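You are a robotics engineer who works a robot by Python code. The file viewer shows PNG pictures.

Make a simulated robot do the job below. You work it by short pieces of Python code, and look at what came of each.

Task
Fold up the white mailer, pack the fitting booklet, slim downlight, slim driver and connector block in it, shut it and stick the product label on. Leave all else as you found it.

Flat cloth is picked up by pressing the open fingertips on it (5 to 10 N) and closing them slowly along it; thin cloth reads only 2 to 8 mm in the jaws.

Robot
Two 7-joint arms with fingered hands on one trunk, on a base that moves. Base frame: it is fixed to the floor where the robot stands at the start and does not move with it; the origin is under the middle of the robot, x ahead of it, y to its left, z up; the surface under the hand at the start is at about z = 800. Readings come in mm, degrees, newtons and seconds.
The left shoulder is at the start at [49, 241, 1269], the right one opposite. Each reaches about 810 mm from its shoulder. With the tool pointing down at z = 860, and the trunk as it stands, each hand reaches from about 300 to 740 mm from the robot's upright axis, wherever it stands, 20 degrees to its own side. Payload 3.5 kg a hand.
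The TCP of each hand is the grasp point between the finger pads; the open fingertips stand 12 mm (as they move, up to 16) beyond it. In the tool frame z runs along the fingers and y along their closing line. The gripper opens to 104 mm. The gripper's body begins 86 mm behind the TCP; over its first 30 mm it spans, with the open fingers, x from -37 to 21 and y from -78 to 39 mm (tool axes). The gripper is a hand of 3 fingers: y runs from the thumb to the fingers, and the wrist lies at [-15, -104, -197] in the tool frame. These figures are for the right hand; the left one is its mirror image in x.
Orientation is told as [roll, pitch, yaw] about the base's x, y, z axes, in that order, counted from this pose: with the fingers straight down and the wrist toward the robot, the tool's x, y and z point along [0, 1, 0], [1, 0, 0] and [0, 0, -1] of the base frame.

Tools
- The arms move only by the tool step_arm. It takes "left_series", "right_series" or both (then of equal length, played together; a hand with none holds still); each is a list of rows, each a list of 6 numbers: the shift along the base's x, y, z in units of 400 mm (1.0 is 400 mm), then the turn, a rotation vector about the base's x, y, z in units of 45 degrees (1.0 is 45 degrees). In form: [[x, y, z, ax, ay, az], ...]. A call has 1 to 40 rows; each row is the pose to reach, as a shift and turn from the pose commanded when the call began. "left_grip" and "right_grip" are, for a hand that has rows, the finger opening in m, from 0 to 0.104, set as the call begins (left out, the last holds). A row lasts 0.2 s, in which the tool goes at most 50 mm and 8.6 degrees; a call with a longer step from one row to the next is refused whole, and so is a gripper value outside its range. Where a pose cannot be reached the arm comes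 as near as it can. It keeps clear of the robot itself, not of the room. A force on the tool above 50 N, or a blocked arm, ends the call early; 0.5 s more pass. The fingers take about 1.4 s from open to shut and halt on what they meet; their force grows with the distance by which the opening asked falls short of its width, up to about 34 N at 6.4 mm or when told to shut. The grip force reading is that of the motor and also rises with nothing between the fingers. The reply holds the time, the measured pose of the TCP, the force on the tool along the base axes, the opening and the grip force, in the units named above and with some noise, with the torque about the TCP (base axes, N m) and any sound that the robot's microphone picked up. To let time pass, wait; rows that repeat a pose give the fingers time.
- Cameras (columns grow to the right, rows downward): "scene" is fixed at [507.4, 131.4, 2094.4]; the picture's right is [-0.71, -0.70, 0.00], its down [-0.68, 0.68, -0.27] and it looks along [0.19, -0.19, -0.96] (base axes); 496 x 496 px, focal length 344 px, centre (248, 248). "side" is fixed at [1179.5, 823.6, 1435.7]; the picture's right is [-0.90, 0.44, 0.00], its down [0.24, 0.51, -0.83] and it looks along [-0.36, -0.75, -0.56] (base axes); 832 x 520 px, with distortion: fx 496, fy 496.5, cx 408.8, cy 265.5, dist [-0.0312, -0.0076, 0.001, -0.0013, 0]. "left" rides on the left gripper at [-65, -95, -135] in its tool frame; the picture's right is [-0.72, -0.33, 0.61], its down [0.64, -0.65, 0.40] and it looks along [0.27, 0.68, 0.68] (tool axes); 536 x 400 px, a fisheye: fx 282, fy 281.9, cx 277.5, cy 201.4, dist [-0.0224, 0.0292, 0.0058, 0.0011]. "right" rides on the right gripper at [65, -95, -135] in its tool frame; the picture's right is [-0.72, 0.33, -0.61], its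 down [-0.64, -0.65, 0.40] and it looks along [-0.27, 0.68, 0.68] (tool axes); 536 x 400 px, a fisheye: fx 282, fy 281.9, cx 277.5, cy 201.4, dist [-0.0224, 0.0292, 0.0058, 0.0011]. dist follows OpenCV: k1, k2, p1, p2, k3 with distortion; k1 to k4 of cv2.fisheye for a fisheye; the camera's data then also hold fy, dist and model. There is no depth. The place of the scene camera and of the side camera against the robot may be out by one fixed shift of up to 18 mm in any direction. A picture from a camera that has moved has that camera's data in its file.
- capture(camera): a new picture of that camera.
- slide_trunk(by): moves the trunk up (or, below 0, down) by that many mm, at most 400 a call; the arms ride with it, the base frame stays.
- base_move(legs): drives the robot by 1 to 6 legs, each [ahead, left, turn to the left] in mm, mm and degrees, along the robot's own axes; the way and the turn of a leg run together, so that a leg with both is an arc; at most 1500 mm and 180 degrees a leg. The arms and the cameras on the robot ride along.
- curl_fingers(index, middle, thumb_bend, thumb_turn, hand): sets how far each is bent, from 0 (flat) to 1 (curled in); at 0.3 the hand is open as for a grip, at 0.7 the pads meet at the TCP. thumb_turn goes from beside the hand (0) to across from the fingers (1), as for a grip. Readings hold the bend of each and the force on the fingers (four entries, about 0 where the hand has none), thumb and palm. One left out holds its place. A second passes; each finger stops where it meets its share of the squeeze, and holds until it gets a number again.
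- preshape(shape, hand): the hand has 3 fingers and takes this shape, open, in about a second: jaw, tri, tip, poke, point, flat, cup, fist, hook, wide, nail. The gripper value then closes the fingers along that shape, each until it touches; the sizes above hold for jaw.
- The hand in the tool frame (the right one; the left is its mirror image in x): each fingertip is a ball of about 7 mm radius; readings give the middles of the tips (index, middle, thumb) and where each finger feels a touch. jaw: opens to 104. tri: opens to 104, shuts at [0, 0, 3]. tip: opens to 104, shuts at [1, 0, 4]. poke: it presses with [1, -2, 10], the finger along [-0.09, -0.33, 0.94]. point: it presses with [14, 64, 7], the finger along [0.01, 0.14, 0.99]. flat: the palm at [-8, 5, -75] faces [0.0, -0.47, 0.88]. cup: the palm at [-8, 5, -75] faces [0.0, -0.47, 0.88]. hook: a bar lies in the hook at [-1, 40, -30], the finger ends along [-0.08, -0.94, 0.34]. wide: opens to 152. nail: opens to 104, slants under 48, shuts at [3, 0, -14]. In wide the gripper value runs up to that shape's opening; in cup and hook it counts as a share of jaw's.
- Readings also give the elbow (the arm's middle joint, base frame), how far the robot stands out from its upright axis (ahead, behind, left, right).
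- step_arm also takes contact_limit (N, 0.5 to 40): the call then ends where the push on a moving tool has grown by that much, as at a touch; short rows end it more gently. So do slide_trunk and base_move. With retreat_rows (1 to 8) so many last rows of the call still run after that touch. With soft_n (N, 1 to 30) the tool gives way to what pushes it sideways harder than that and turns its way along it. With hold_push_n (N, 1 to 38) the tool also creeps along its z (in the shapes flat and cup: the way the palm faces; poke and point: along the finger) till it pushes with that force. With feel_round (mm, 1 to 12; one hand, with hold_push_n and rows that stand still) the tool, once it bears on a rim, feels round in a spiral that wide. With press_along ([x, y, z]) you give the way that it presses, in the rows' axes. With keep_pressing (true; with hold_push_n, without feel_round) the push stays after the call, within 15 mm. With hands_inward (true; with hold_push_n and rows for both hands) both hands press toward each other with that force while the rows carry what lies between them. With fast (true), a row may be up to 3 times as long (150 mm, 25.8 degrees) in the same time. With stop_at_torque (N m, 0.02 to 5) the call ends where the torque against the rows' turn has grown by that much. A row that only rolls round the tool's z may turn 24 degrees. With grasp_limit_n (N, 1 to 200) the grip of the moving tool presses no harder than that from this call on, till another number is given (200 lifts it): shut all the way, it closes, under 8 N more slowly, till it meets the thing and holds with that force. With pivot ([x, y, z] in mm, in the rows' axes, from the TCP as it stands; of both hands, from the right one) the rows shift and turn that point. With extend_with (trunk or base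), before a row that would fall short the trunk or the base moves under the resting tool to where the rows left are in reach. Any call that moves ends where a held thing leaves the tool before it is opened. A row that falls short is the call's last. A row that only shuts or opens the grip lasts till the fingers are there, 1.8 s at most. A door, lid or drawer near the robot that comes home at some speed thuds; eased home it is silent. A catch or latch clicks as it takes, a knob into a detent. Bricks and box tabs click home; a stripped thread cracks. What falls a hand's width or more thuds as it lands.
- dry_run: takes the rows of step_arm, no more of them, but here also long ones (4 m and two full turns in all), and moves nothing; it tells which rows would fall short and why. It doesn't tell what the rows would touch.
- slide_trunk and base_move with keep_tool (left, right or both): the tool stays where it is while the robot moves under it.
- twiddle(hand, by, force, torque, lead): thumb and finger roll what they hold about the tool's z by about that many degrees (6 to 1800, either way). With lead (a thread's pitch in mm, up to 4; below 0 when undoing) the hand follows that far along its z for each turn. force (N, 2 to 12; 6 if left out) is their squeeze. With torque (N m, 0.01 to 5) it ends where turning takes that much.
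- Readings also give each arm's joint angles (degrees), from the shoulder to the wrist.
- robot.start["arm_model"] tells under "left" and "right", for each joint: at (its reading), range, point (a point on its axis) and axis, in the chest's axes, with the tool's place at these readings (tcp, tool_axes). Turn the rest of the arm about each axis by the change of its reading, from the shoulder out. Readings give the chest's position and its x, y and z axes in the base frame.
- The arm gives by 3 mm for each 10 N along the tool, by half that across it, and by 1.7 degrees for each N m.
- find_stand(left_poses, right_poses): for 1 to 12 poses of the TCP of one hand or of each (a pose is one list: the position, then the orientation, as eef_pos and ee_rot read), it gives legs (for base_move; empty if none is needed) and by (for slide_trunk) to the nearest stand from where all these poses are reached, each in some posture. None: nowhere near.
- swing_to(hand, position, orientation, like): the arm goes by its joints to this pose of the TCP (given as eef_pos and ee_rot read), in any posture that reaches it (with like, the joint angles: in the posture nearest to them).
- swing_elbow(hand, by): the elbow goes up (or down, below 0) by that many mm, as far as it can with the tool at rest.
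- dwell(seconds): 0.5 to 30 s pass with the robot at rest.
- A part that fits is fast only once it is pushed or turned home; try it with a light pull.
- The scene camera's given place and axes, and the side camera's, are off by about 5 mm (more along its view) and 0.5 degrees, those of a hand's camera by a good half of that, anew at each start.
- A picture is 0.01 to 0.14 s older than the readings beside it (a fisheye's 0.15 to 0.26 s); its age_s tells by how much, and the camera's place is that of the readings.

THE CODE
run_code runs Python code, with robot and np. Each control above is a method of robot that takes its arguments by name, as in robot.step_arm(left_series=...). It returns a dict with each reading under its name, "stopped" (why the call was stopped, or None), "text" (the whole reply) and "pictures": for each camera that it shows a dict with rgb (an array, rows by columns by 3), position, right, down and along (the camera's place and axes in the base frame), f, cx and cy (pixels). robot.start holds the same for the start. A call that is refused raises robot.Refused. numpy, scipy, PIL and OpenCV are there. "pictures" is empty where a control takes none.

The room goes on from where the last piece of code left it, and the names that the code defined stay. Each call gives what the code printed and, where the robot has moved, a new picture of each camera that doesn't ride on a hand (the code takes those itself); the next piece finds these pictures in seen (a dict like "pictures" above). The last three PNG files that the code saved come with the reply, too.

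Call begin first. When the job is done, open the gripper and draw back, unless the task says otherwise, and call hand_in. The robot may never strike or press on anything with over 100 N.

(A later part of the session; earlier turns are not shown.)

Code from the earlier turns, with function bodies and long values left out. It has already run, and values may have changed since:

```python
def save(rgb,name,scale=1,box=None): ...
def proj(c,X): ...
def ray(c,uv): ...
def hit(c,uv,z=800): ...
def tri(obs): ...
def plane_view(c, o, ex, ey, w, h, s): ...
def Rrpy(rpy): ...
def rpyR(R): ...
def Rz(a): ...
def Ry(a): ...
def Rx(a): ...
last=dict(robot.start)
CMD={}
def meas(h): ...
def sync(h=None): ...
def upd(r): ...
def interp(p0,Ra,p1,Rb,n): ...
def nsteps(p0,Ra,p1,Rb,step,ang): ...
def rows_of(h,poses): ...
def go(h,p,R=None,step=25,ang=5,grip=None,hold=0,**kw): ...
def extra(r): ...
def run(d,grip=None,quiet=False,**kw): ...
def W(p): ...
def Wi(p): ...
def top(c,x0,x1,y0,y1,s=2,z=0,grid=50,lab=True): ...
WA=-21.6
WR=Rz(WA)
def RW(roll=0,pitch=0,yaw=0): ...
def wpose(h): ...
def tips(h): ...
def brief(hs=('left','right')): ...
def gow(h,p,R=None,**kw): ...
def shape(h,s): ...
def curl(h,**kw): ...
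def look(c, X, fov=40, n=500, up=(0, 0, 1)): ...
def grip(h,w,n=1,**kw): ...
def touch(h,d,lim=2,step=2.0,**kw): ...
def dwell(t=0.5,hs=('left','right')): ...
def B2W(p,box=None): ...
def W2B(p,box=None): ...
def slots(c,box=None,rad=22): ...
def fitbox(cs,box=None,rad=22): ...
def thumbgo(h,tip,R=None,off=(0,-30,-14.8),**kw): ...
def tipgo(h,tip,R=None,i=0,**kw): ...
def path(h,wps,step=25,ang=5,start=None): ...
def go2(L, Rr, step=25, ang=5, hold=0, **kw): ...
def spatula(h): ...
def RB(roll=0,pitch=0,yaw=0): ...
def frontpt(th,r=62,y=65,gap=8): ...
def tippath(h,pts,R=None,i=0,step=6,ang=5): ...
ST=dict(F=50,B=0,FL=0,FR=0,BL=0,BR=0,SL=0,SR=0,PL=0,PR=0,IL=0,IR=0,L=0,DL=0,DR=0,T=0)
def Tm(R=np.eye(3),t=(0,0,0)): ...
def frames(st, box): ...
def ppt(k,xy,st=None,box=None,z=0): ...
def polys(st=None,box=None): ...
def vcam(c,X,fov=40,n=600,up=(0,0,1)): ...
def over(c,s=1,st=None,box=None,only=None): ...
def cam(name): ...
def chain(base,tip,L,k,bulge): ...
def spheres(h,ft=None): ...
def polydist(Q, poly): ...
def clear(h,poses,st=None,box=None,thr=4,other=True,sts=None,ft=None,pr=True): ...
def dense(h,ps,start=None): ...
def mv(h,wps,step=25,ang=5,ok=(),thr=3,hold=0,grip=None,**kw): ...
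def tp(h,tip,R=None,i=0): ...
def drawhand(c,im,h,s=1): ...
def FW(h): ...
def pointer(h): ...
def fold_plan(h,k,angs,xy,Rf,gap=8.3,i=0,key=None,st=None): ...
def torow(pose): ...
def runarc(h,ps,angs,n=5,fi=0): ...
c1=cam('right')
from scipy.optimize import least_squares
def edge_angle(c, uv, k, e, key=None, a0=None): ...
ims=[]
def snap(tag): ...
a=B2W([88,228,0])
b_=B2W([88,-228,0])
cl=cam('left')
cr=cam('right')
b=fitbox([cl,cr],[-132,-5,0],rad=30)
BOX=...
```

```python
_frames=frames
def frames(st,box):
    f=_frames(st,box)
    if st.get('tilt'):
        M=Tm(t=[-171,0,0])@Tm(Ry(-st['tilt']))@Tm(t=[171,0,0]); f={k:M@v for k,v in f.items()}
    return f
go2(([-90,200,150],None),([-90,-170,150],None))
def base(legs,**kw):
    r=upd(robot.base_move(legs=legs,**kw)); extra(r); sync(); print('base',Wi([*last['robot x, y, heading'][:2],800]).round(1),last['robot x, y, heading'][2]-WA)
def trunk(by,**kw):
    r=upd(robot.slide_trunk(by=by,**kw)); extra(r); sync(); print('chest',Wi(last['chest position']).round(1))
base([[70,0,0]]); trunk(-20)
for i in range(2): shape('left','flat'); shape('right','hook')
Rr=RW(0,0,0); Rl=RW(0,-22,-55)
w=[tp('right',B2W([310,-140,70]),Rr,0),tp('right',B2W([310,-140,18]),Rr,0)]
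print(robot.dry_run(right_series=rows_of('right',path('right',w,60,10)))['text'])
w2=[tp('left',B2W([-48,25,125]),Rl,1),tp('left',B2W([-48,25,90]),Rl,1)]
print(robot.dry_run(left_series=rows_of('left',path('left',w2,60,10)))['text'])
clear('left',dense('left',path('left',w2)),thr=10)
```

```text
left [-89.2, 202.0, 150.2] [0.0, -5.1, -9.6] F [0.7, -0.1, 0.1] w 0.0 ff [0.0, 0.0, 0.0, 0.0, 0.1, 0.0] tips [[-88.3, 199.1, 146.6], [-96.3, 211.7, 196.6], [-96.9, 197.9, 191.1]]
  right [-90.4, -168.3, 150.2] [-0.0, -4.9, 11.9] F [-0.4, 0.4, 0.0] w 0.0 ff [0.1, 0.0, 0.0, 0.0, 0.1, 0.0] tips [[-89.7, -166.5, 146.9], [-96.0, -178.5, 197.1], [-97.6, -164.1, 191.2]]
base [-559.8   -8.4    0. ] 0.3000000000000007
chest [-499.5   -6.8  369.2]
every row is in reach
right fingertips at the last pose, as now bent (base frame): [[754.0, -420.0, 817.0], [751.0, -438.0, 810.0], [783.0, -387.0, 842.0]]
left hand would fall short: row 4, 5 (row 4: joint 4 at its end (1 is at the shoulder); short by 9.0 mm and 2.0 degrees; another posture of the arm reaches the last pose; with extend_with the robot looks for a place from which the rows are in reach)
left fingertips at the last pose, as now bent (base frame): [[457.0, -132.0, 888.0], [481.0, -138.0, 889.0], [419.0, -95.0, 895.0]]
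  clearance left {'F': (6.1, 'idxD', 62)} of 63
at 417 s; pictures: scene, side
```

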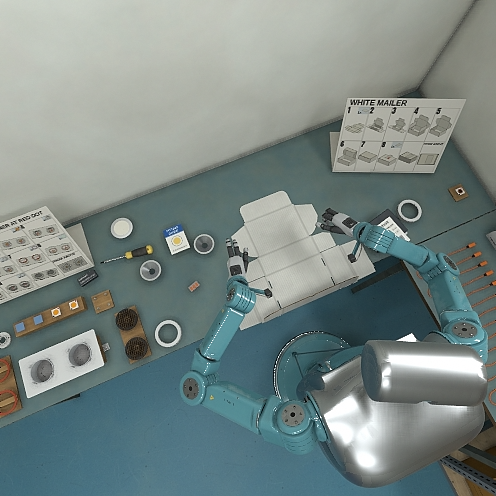

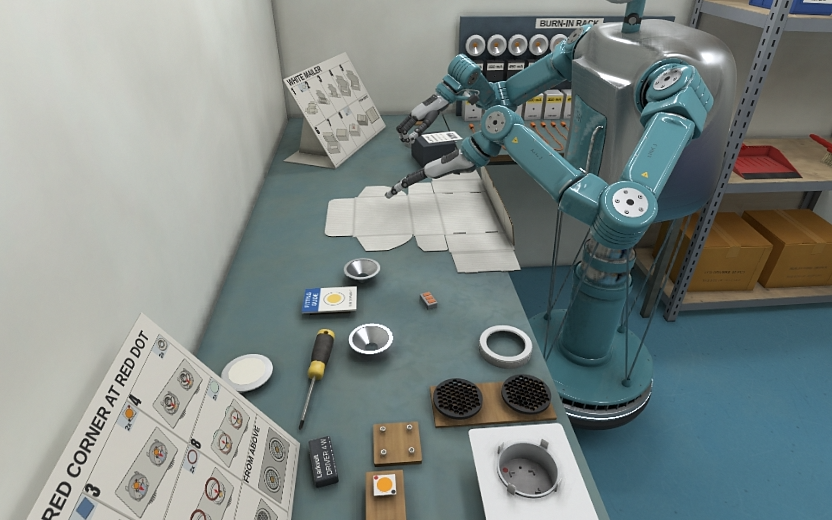

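```python
Rl=RW(0,-25,-62)
w2=[tp('left',B2W([-46,-5,120]),Rl,1),tp('left',B2W([-46,-5,88]),Rl,1)]
print(robot.dry_run(left_series=rows_of('left',path('left',w2,60,10)))['text'])
mv('right',[tp('right',B2W([318,-142,110]),Rr,0)])
mv('left',w2)
p=Wi(CMD['left'][0])
for dz,dx in ((-5,0),(-9,-4),(-12,-9)):
    gow('left',p+[dx,0,dz],step=1.5,hold=1)
ST['tilt']=8
save(over(vcam(cam('side'),[-20,0,30],32,800)),'a.png')
```

```text
every row is in reach
left fingertips at the last pose, as now bent (base frame): [[449.0, -158.0, 886.0], [472.0, -166.0, 887.0], [415.0, -116.0, 890.0]]
  right [156.6, -156.7, 92.5] [-0.1, -0.2, -0.1] F [-0.1, 0.6, 0.1] w 40.3 ff [0.1, 0.1, 0.0, 0.1, 0.1, 0.0] tips [[189.7, -149.0, 109.4], [193.2, -166.3, 102.6], [204.6, -108.0, 134.7]]
  left [-226.2, 59.7, 23.4] [0.3, -24.8, -62.4] F [-0.8, 0.3, -0.5] w 96.0 ff [0.0, 0.0, 0.0, 0.0, 0.0, 0.1] tips [[-199.9, -13.2, 84.7], [-175.9, -12.3, 86.1], [-246.7, 14.0, 88.7]]
  left [-226.3, 58.2, 18.6] [0.3, -24.8, -62.4] F [0.6, -0.2, -0.2] w 96.0 ff [0.3, 0.0, 0.0, 0.0, 0.0, 0.0] tips [[-199.9, -14.8, 79.9], [-176.0, -13.8, 81.3], [-246.8, 12.5, 83.9]]
  left [-230.2, 57.4, 15.1] [0.3, -24.8, -62.3] F [0.2, -0.0, 0.5] w 96.0 ff [0.0, 0.1, 0.0, 0.0, 0.0, 0.1] tips [[-203.7, -15.5, 76.4], [-179.8, -14.6, 77.8], [-250.7, 11.7, 80.4]]
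  left [-234.7, 59.3, 13.4] [0.3, -25.2, -62.4] F [0.1, 0.8, 2.8] w 96.0 ff [0.0, 2.3, 0.1, 0.1, 0.0, 0.0] tips [[-208.5, -13.3, 75.3], [-183.3, -14.2, 78.2], [-255.4, 14.0, 78.9]]
at 426 s; pictures: scene, side, a.png
```

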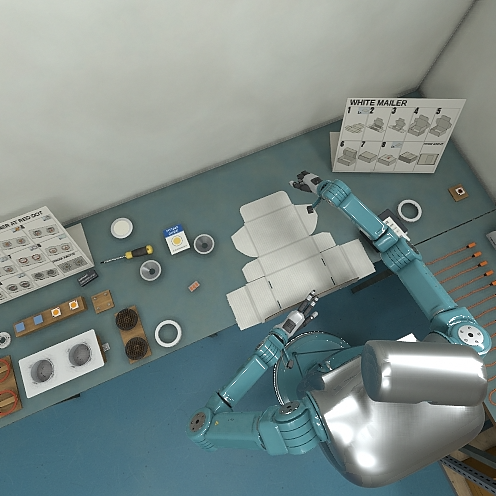

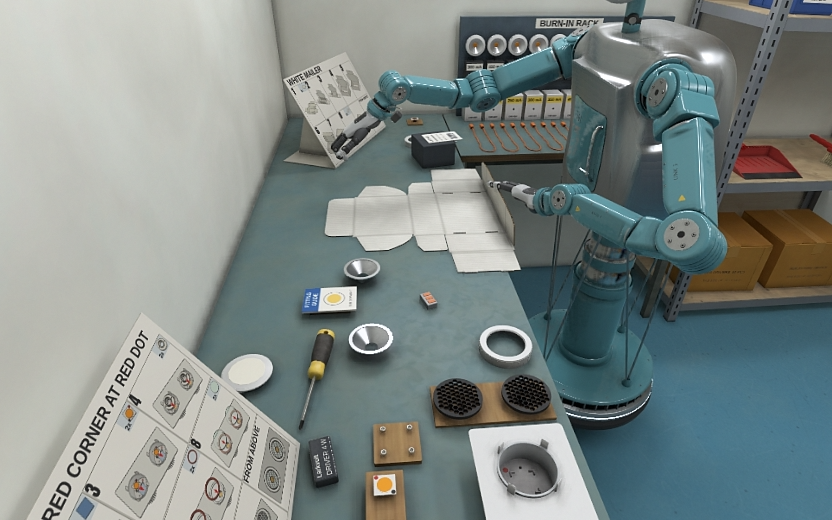

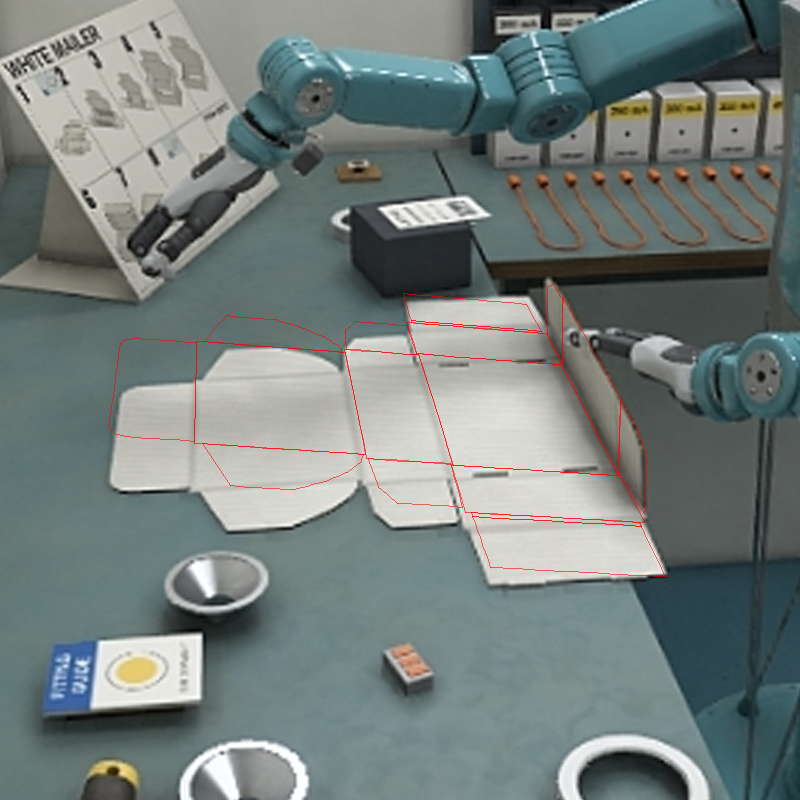

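```python
ST['F']=93; ST['tilt']=0
p=Wi(CMD['left'][0]); ims=[]
for dz,dx in ((-3,1),(-6,1)):
    gow('left',p+[dx,0,dz],step=1.5,hold=1)
    ims.append(over(vcam(cam('side'),[-20,0,30],32,700)))
save(np.hstack(ims),'a.png')
```

```text
left [-234.1, 56.5, 10.3] [0.2, -25.4, -62.4] F [-0.5, -0.4, 3.8] w 96.0 ff [0.3, 3.3, 0.0, 0.0, 0.0, 0.1] tips [[-208.0, -15.9, 72.5], [-183.9, -15.6, 72.8], [-254.9, 11.5, 76.0]]
  left [-232.7, 58.0, 8.0] [0.3, -25.4, -62.5] F [-0.6, -0.8, 4.0] w 96.0 ff [0.5, 3.8, 0.1, 0.1, 0.0, 0.0] tips [[-208.4, -15.1, 71.8], [-182.7, -15.0, 71.9], [-253.7, 13.0, 73.6]]
at 428 s; pictures: scene, side, a.png
```

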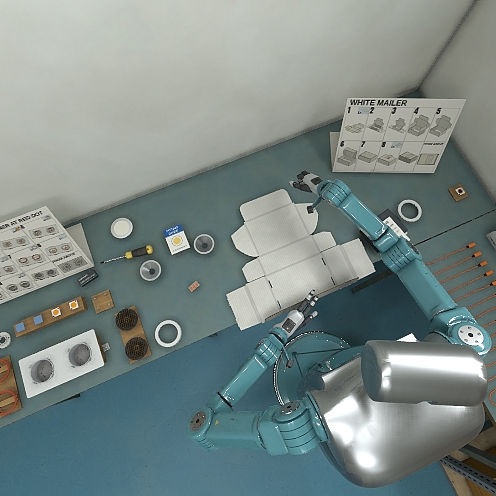

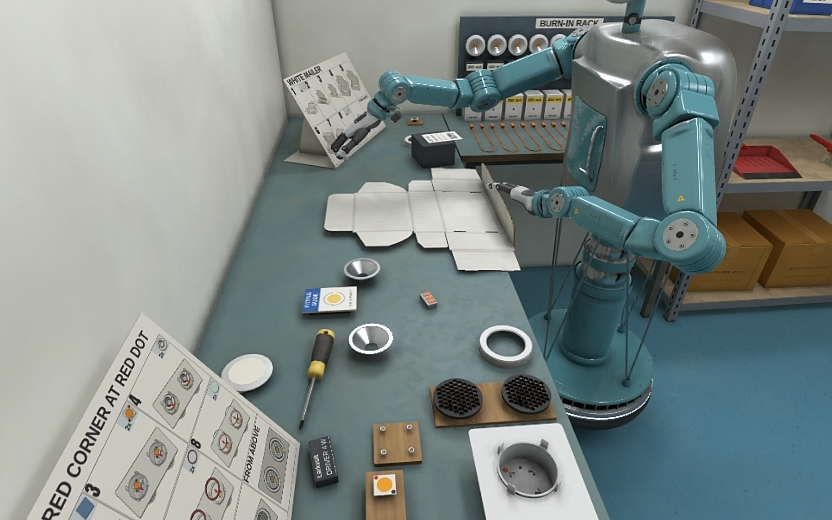

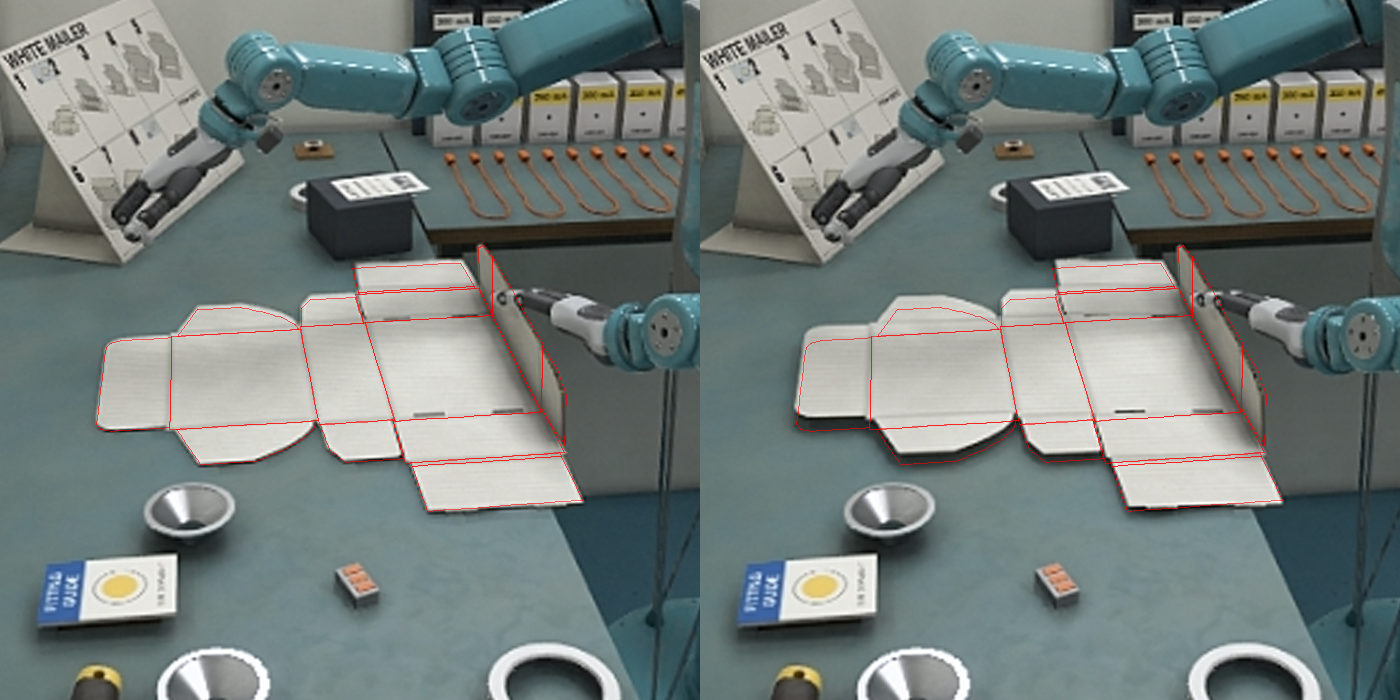

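```python
p=Wi(CMD['left'][0])
gow('left',p+[-4,0,-4],step=1.5,hold=2)
cs=cam('side');cr=cam('right')
ST['tilt']=7
save(over(vcam(cs,[-20,0,30],32,700)),'a.png'); save(over(cr,1.5),'b.png')
```

```text
left [-238.0, 57.0, 4.9] [0.3, -25.4, -62.6] F [-0.9, 0.5, 4.1] w 0.0 ff [1.2, 4.2, 0.0, 0.0, 0.1, 0.1] tips [[-213.8, -16.2, 67.8], [-187.8, -15.9, 68.2], [-258.9, 12.0, 70.5]]
at 430 s; pictures: scene, side, a.png, b.png
```

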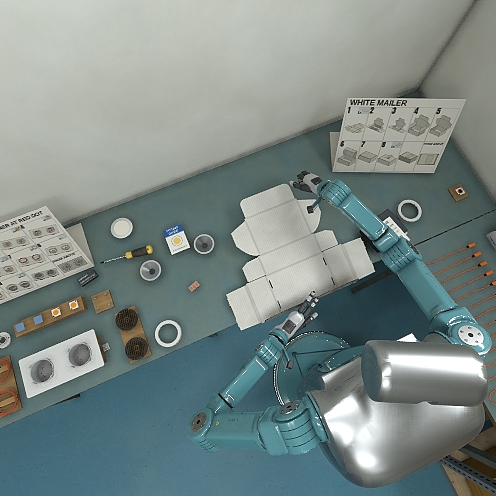

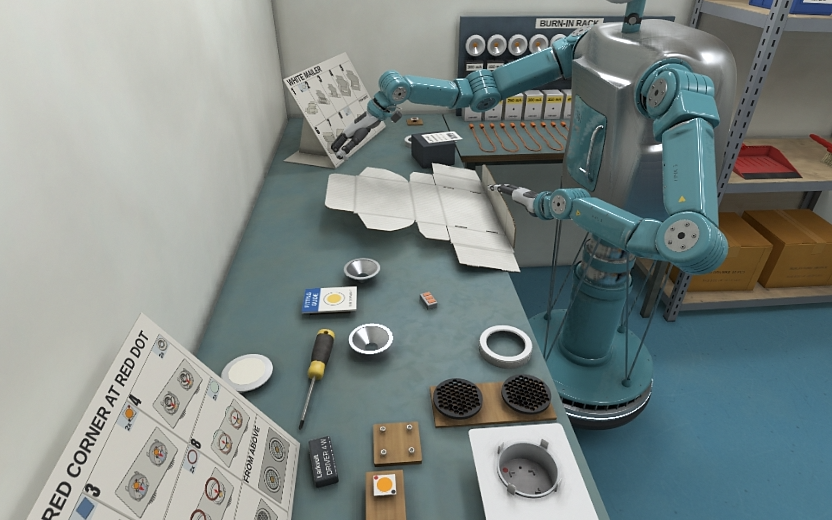

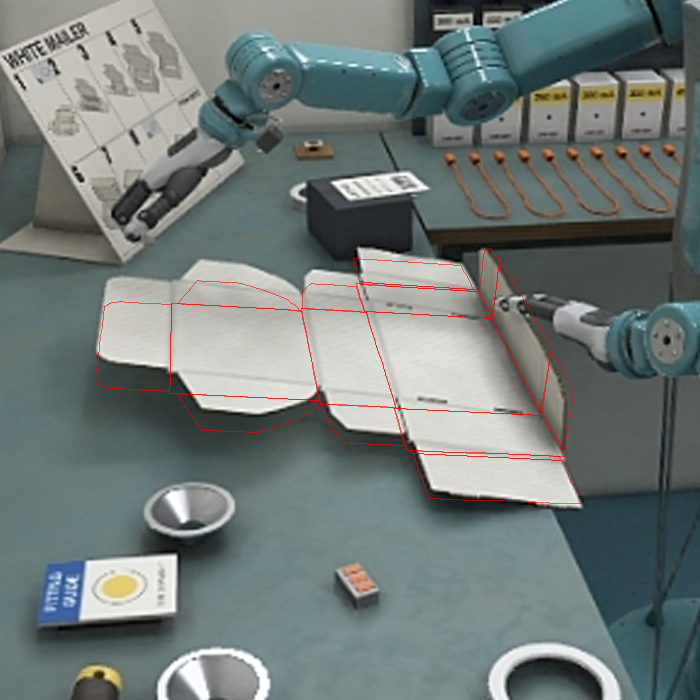

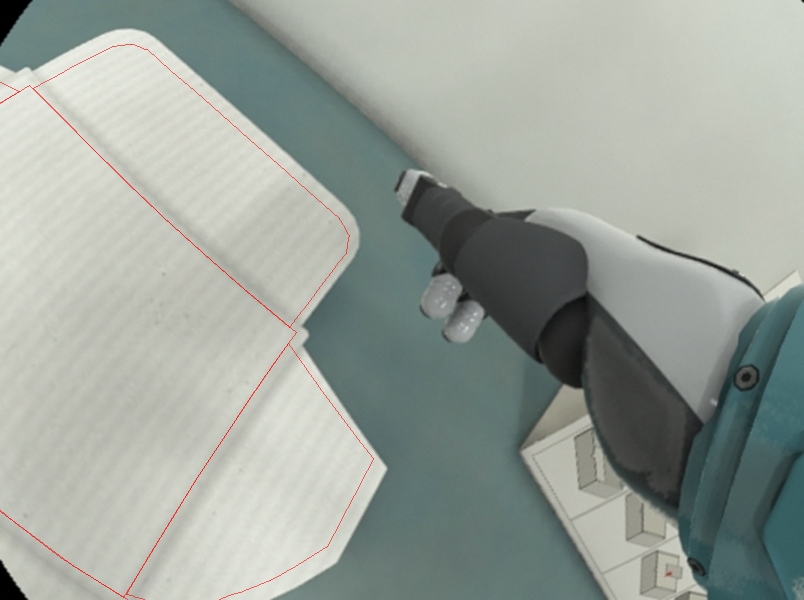

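```python
ST['tilt']=11
grip('right',85); print(last['right_fingertips'])
Rr=RW(0,0,-12)
q=ppt('DR',[40,116],z=-22); print(q)
w=[tp('right',q+[50,-8,70],Rr,0),tp('right',q+[46,-8,0],Rr,0),tp('right',q,Rr,0)]
print(robot.dry_run(right_series=rows_of('right',path('right',w,60,10)))['text'])
clear('right',dense('right',path('right',w)),thr=10)
save(over(cam('right'),1.2),'b.png')
```

```text
[[6.4, 23.6, -21.1], [-9.9, 26.4, -15.0], [48.5, 49.1, -42.9]]
[ 139.29890674 -153.48013506   39.43230517]
every row is in reach
right fingertips at the last pose, as now bent (base frame): [[714.0, -410.0, 838.0], [706.0, -425.0, 832.0], [758.0, -389.0, 859.0]]
  clearance right {'T': (1.2, 'thD', 31), 'L': (-2.6, 'thD', 31), 'DR': (-5.6, 'thD', 31)} of 32
at 431 s; pictures: scene, side, b.png
```

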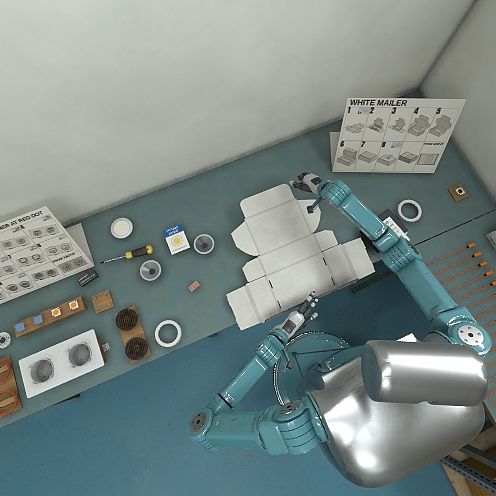

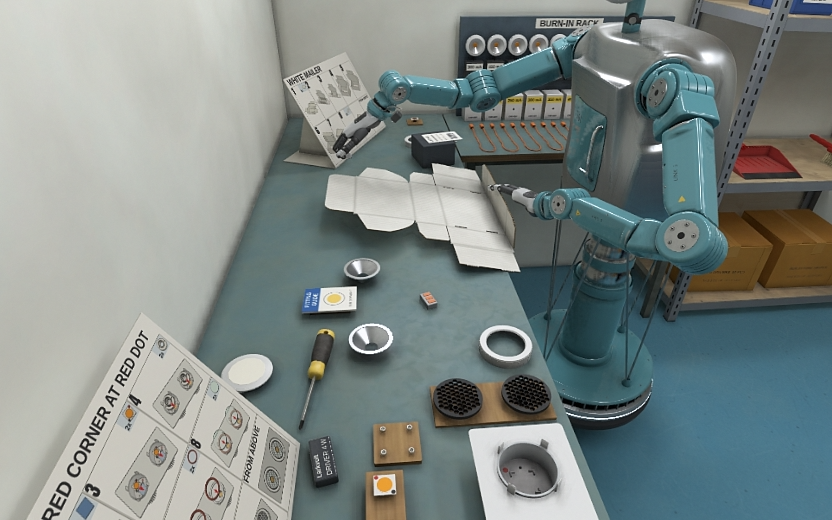

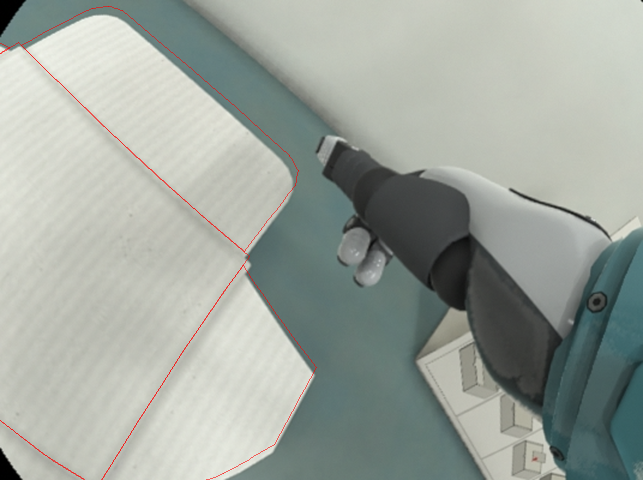

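```python
ST['tilt']=10.4
Rr=RW(0,0,-30)
q=ppt('DR',[38,116],z=-14); print(q)
w=[tp('right',q+[44,-20,70],Rr,0),tp('right',q+[40,-20,0],Rr,0),tp('right',q,Rr,0)]
print(robot.dry_run(right_series=rows_of('right',path('right',w,60,10)))['text'])
mv('right',w,step=12,thr=1)
save(over(cam('right'),1.2),'b.png')
```

```text
[ 138.24148689 -151.48015683   44.04764694]
every row is in reach
right fingertips at the last pose, as now bent (base frame): [[713.0, -408.0, 843.0], [701.0, -420.0, 837.0], [762.0, -402.0, 864.0]]
  right [111.3, -143.4, 22.5] [0.1, 0.0, -30.0] F [-0.6, 0.6, -0.5] w 32.6 ff [0.0, 0.1, 0.0, 0.1, 0.0, 0.0] tips [[134.9, -149.7, 43.6], [129.2, -165.2, 37.5], [178.0, -126.0, 65.5]]
at 435 s; pictures: scene, side, b.png
```

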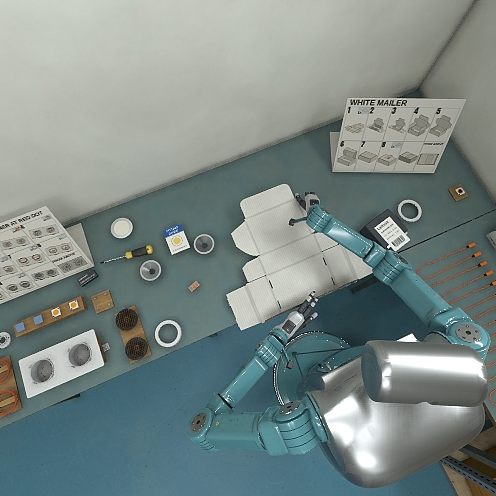

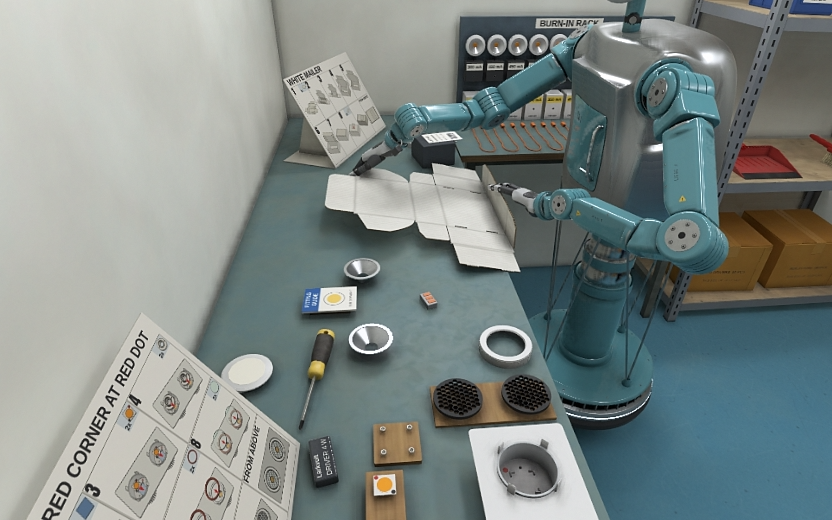

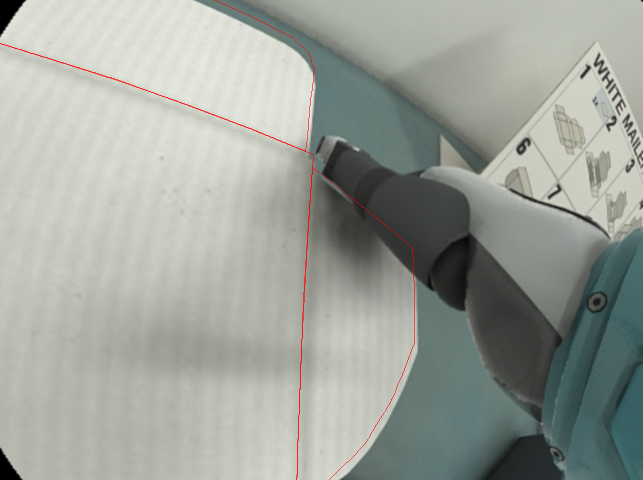

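```python
gow('left',Wi(CMD['left'][0])+[3,0,14],step=2); gow('left',Wi(CMD['left'][0])+[0,0,40],step=10); brief(['right'])
stE=dict(ST,tilt=0,B=114,L=18,F=93)
for yaw in (-70,-85):
  for pit in (-5,-15):
    for x,y in ((0,20),(0,50),(-10,35)):
        R=RW(0,pit,yaw); p,_=tp('left',B2W([x,y,10]),R,1)
        r_=clear('left',[(W(p),R)],st=stE,thr=15,other=False,pr=False); r_.pop('floor',0)
        print(yaw,pit,x,y,{k:v[:2] for k,v in r_.items()})
ST['tilt']=9
save(over(vcam(cam('side'),[-20,0,30],32,700)),'a.png')
```

```text
left [-236.5, 58.4, 14.8] [0.3, -24.9, -62.3] F [0.3, -0.4, -0.8] w 0.0 ff [0.0, 0.0, 0.0, 0.0, 0.0, 0.0] tips [[-210.7, -14.6, 78.0], [-186.1, -14.0, 76.0], [-257.0, 12.8, 80.2]]
  left [-233.9, 60.6, 53.2] [0.3, -24.9, -62.2] F [-0.3, -0.6, -0.8] w 0.0 ff [0.1, 0.0, 0.0, 0.0, 0.1, 0.0] tips [[-207.9, -12.5, 116.4], [-183.4, -11.8, 114.4], [-254.3, 14.9, 118.6]]
  right [111.5, -143.5, 22.2] [0.1, 0.0, -30.0] F [-0.3, 0.4, -0.9] w 33.0 ff [0.4, 0.1, 0.0, 0.0, 0.1, 0.0] tips [[136.5, -148.8, 42.6], [129.4, -165.3, 37.2], [178.2, -126.1, 65.2]]
-70 -5 0 20 {'F': (-4.6, 'thM'), 'FL': (-6.3, 'thM'), 'DL': (-1.0, 'wrist'), 'table': (3.0, 'midD')}
-70 -5 0 50 {'F': (-1.8, 'thP'), 'FL': (-4.3, 'thM'), 'table': (3.0, 'midD')}
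-70 -5 -10 35 {'F': (-11.6, 'thP'), 'FL': (-15.1, 'thM'), 'DL': (14.5, 'wrist'), 'table': (3.0, 'midD')}
-70 -15 0 20 {'F': (-5.5, 'thM'), 'FL': (-9.5, 'thM'), 'table': (3.0, 'midD')}
-70 -15 0 50 {'F': (-2.3, 'thP'), 'FL': (-7.2, 'thM'), 'table': (3.0, 'midD')}
-70 -15 -10 35 {'F': (-10.5, 'thP'), 'FL': (-18.7, 'thM'), 'table': (3.0, 'midD')}
-85 -5 0 20 {'F': (12.0, 'thD'), 'DL': (-12.9, 'palm'), 'table': (3.0, 'midD')}
-85 -5 0 50 {'F': (12.0, 'thD'), 'FL': (14.6, 'thD'), 'DL': (3.4, 'palm'), 'table': (3.0, 'midD')}
-85 -5 -10 35 {'F': (2.0, 'thD'), 'FL': (6.7, 'thP'), 'DL': (-0.1, 'palm'), 'table': (3.0, 'midD')}
-85 -15 0 20 {'F': (12.2, 'thD'), 'DL': (14.8, 'wrist'), 'table': (3.0, 'midD')}
-85 -15 0 50 {'F': (12.2, 'thD'), 'FL': (14.3, 'thD'), 'SL': (14.4, 'thP'), 'table': (3.0, 'midD')}
-85 -15 -10 35 {'F': (2.2, 'thD'), 'FL': (5.8, 'thP'), 'table': (3.0, 'midD')}
at 439 s; pictures: scene, side, a.png
```

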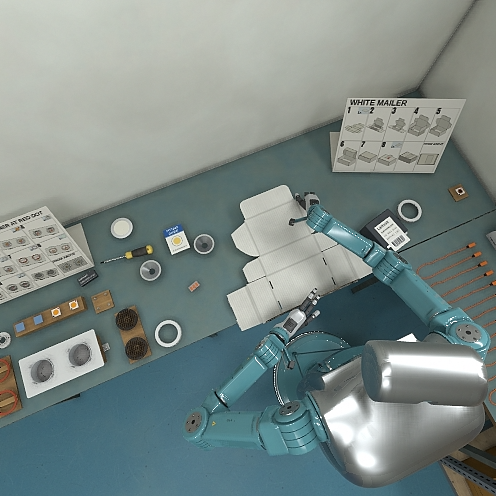

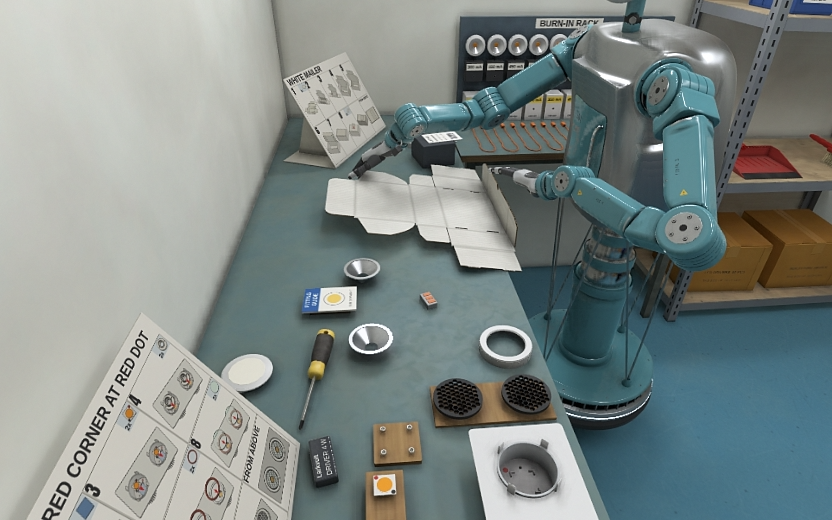

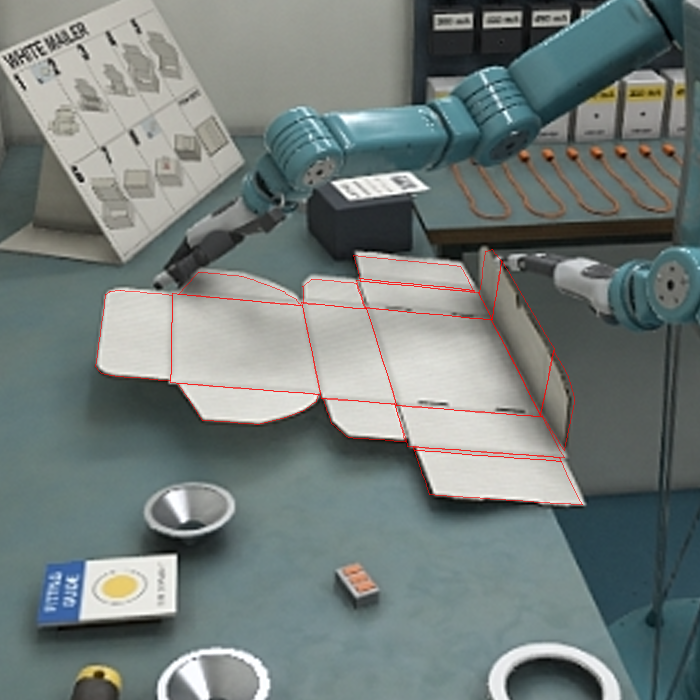

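```python
Rl=RW(0,-14,-85)
mv('left',[tp('left',B2W([-20,15,150]),Rl,1),tp('left',B2W([8,15,110]),Rl,1),tp('left',B2W([8,15,30]),Rl,1)],step=20)
print(Wi(last['left_elbow']))
tipgo('left',B2W([8,15,10]),i=1,step=3,hold=1)
ST.update(tilt=0,B=13)
for z in (5,1):
    tipgo('left',B2W([8,15,10]),i=1,step=3,quiet=True) if False else None
    gow('left',Wi(CMD['left'][0])+[0,0,-4],step=2,hold=1)
brief(['right'])
save(over(vcam(cam('side'),[-20,0,30],32,700)),'a.png'); save(over(cam('left'),1.4),'b.png')
```

```text
left [-141.4, 102.7, -14.5] [0.1, -13.9, -84.8] F [0.5, -0.0, -0.3] w 0.0 ff [0.0, 0.0, 0.1, 0.0, 0.0, 0.0] tips [[-144.5, 14.7, 33.0], [-121.6, 6.4, 28.8], [-176.5, 56.6, 43.9]]
[-328.73902003  447.93661314  216.5       ]
  left [-139.3, 102.0, -35.2] [0.1, -14.5, -84.9] F [0.0, 1.1, 2.4] w 0.0 ff [0.0, 2.3, 0.0, 0.0, 0.0, 0.0] tips [[-142.6, 14.5, 13.2], [-119.4, 4.2, 12.6], [-174.6, 56.6, 23.6]]
  left [-138.7, 102.7, -35.8] [0.1, -14.8, -84.9] F [0.5, -0.4, 4.8] w 0.0 ff [0.0, 4.3, 0.0, 0.1, 0.1, 0.0] tips [[-142.0, 15.4, 13.0], [-119.6, 6.3, 10.6], [-174.0, 57.5, 23.3]]
  left [-138.9, 101.8, -39.7] [0.2, -14.9, -84.8] F [0.3, -0.8, 6.0] w 0.0 ff [0.3, 5.6, 0.1, 0.0, 0.0, 0.0] tips [[-142.9, 14.1, 9.5], [-118.9, 4.4, 7.7], [-174.2, 56.7, 19.4]]
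  right [112.0, -145.5, 22.4] [0.1, 0.1, -30.0] F [0.4, 0.5, -1.6] w 32.8 ff [1.1, 0.0, 0.0, 0.0, 0.0, 0.0] tips [[136.3, -150.2, 43.9], [129.9, -167.3, 37.3], [178.8, -128.2, 65.3]]
at 446 s; pictures: scene, side, a.png, b.png
```

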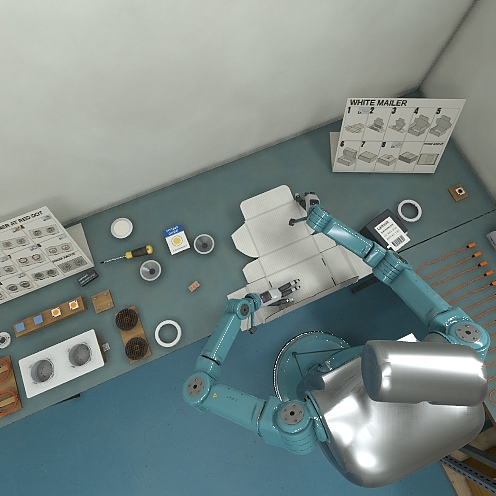

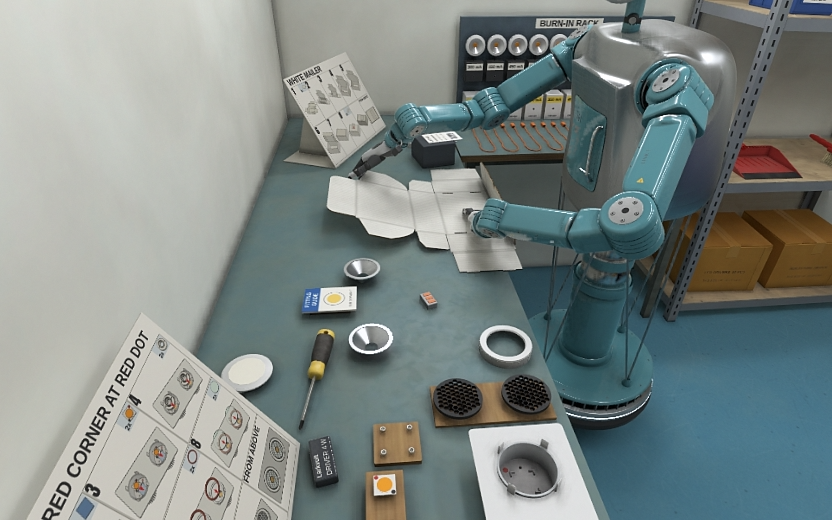

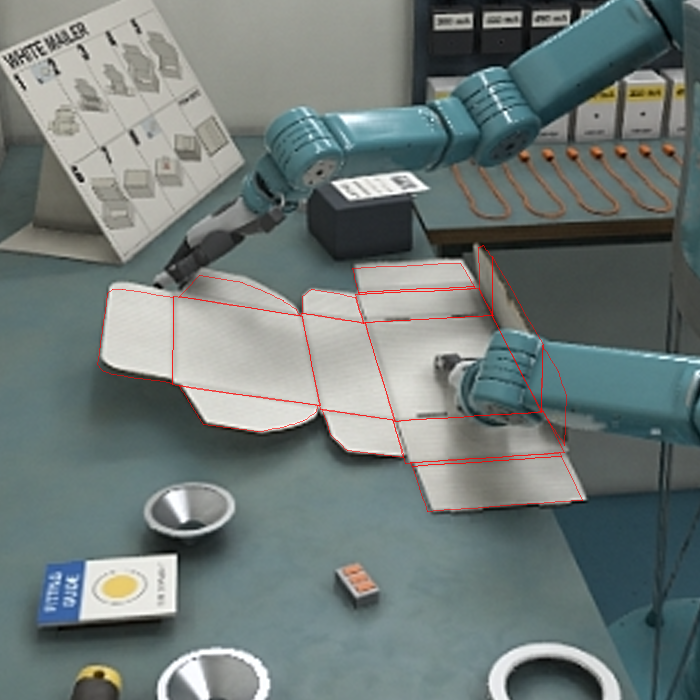

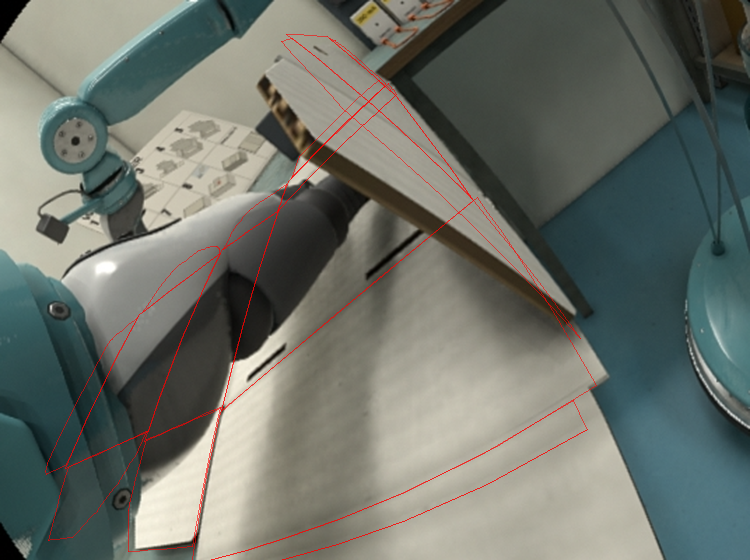

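```python
gow('left',Wi(CMD['left'][0])+[0,0,-7],step=2,hold=1)
ST['F']=98
angs=np.arange(16,44,3.)
ps,sts=fold_plan('right','DR',angs,[38,114],Rr,gap=11,key='B')
clear('right',ps,sts=sts,thr=10)
runarc('right',ps,angs,5)
ST['B']=43
save(over(vcam(cam('side'),[-20,0,80],32,700)),'a.png'); save(over(cam('right'),1.4),'b.png')
```

```text
left [-140.2, 100.1, -43.6] [0.3, -16.3, -84.7] F [0.2, 0.4, 12.1] w 96.3 ff [2.0, 10.2, 0.0, 0.0, 0.0, 0.1] tips [[-144.5, 13.0, 8.6], [-120.1, 4.0, 7.0], [-175.6, 56.4, 16.4]]
  clearance right {'L': (3.1, 'thP', 8), 'T': (6.9, 'thP', 8), 'DR': (1.4, 'idxM', 0)} of 10
28.0 [1.6, 0.0, 0.0, 0.1, 0.1, 0.0] [ 0.1  1.2 -1.6] [-0.   0.3 13.3]
43.0 [1.7, 0.0, 0.1, 0.0, 0.1, 0.0] [ 0.4 -0.8 -1.5] [ 0.8 -1.1 13.4]
at 451 s; pictures: scene, side, a.png, b.png
```

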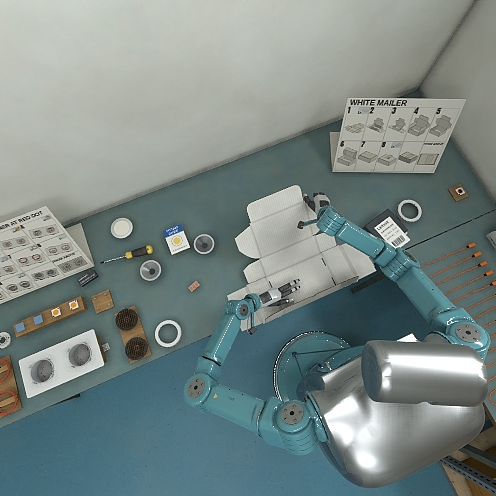

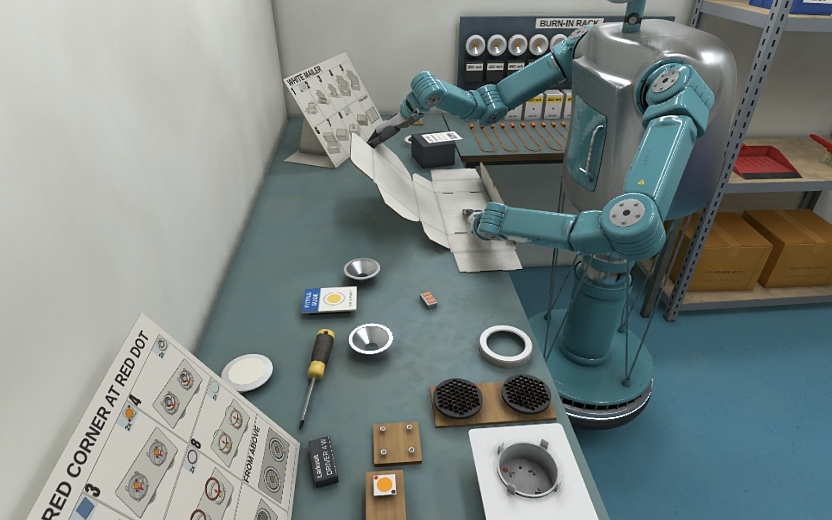

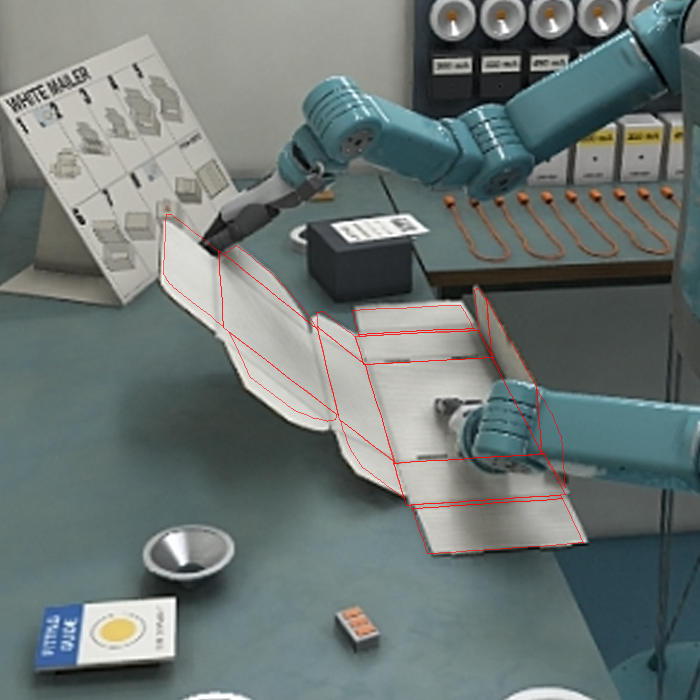

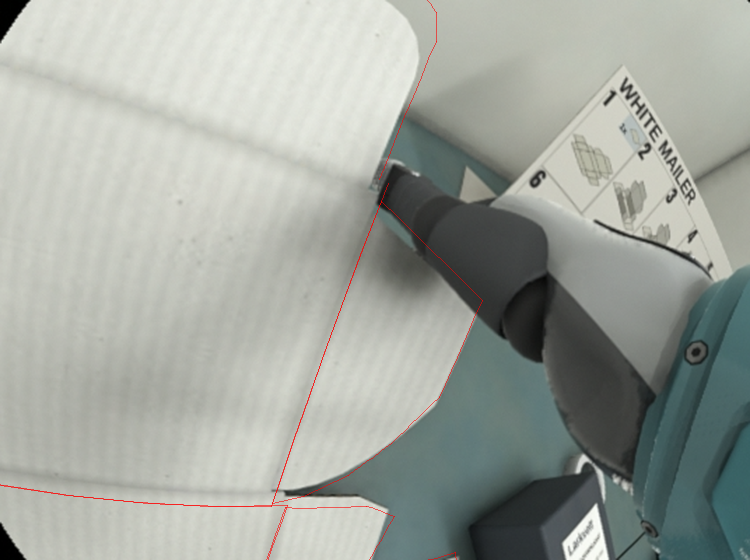

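```python
ST.update(B=36,L=11,DR=4)
angs=np.arange(38,119,4.)
Rf=lambda a: RW(np.interp(a,[36,70],[0,32]),np.interp(a,[70,118],[0,-10]),np.interp(a,[36,90],[-30,-5]))
ps,sts=fold_plan('right','DR',angs,[42,112],Rf,gap=9.5,key='B')
for i in range(0,len(ps),4): print(angs[i],clear('right',ps[i:i+1],sts=sts[i:i+1],thr=10,pr=False))
clear('left',[meas('left')]*len(ps),sts=sts,thr=12)
print(robot.dry_run(right_series=rows_of('right',ps))['text'])
print(Wi(ps[0][0])-Wi(CMD['right'][0]))
```

```text
38.0 {'L': (9.1, 'thP', 0), 'DR': (1.2, 'idxD', 0)}
54.0 {'DR': (1.2, 'idxD', 0)}
70.0 {'DR': (1.2, 'idxD', 0)}
86.0 {'DR': (1.2, 'idxD', 0)}
102.0 {'DR': (0.5, 'midD', 0)}
118.0 {'DR': (-2.8, 'midD', 0)}
  clearance left {'floor': (-2.2, 'midD', 20), 'table': (0.6, 'midD', 20)} of 21
right hand would fall short: row 17, 18, 19, 20, 21 (row 17: joint 4 at its end (1 is at the shoulder); short by 7.0 mm and 0.0 degrees; the last pose is in reach with the trunk moved by 100.0 mm; with extend_with the robot looks for a place from which the rows are in reach)
right fingertips at the last pose, as now bent (base frame): [[439.0, -306.0, 960.0], [439.0, -319.0, 945.0], [467.0, -293.0, 1003.0]]
[-8.17386626 -5.25359927  5.24716785]
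at 451 s; pictures: scene, side
```

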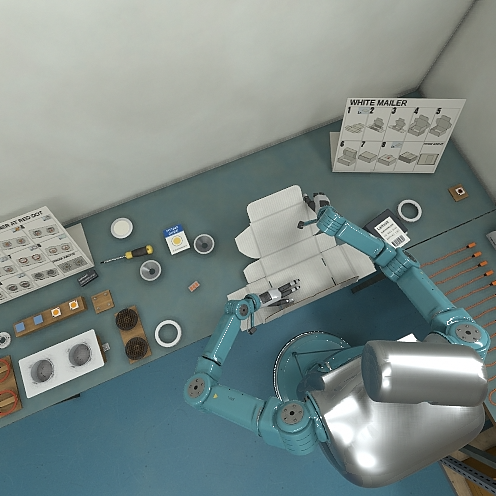

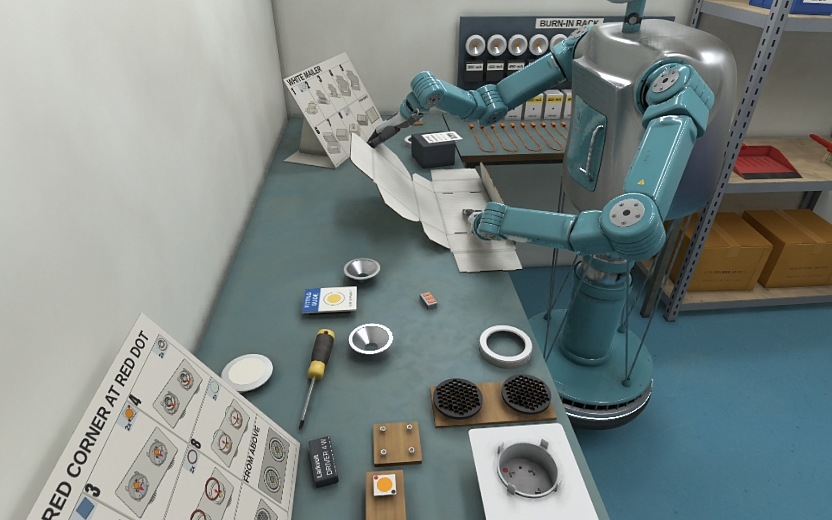

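```python
Rf=lambda a: RW(np.interp(a,[36,70],[0,32]),np.interp(a,[70,118],[0,28]),np.interp(a,[36,90],[-30,0]))
ps,sts=fold_plan('right','DR',angs,[42,112],Rf,gap=9.5,key='B')
for i in range(0,len(ps),4): print(angs[i],clear('right',ps[i:i+1],sts=sts[i:i+1],thr=10,pr=False))
t=robot.dry_run(right_series=rows_of('right',ps))['text']; print(t)
if t.startswith('every'):
    runarc('right',ps[:13],angs[:13],4)
    ST['B']=86
    save(over(vcam(cam('side'),[-60,0,100],32,700)),'a.png'); save(over(cam('left'),1.2),'b.png')
```

```text
38.0 {'L': (9.0, 'thP', 0), 'DR': (1.2, 'idxD', 0)}
54.0 {'DR': (1.2, 'idxD', 0)}
70.0 {'DR': (1.2, 'idxD', 0)}
86.0 {'DR': (0.9, 'midD', 0)}
102.0 {'DR': (-5.3, 'midD', 0)}
118.0 {'DR': (-7.4, 'midD', 0)}
every row is in reach
right fingertips at the last pose, as now bent (base frame): [[439.0, -306.0, 960.0], [431.0, -315.0, 945.0], [486.0, -298.0, 982.0]]
50.0 [1.4, 0.1, 0.0, 0.1, 0.0, 0.1] [ 0.6  0.2 -1.2] [-1.  -0.2 13.9]
66.0 [1.5, 0.0, 0.1, 0.0, 0.0, 0.0] [ 0.9  0.2 -0.7] [-0.5  0.1 13.2]
82.0 [1.3, 0.0, 0.1, 0.1, 0.0, 0.0] [ 0.6 -0.9  0.4] [ 0.2 -0.5 12.8]
86.0 [0.8, 0.4, 0.0, 0.0, 0.1, 0.0] [1.  0.8 0.3] [-0.3 -0.8 13.1]
at 456 s; pictures: scene, side, a.png, b.png
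```

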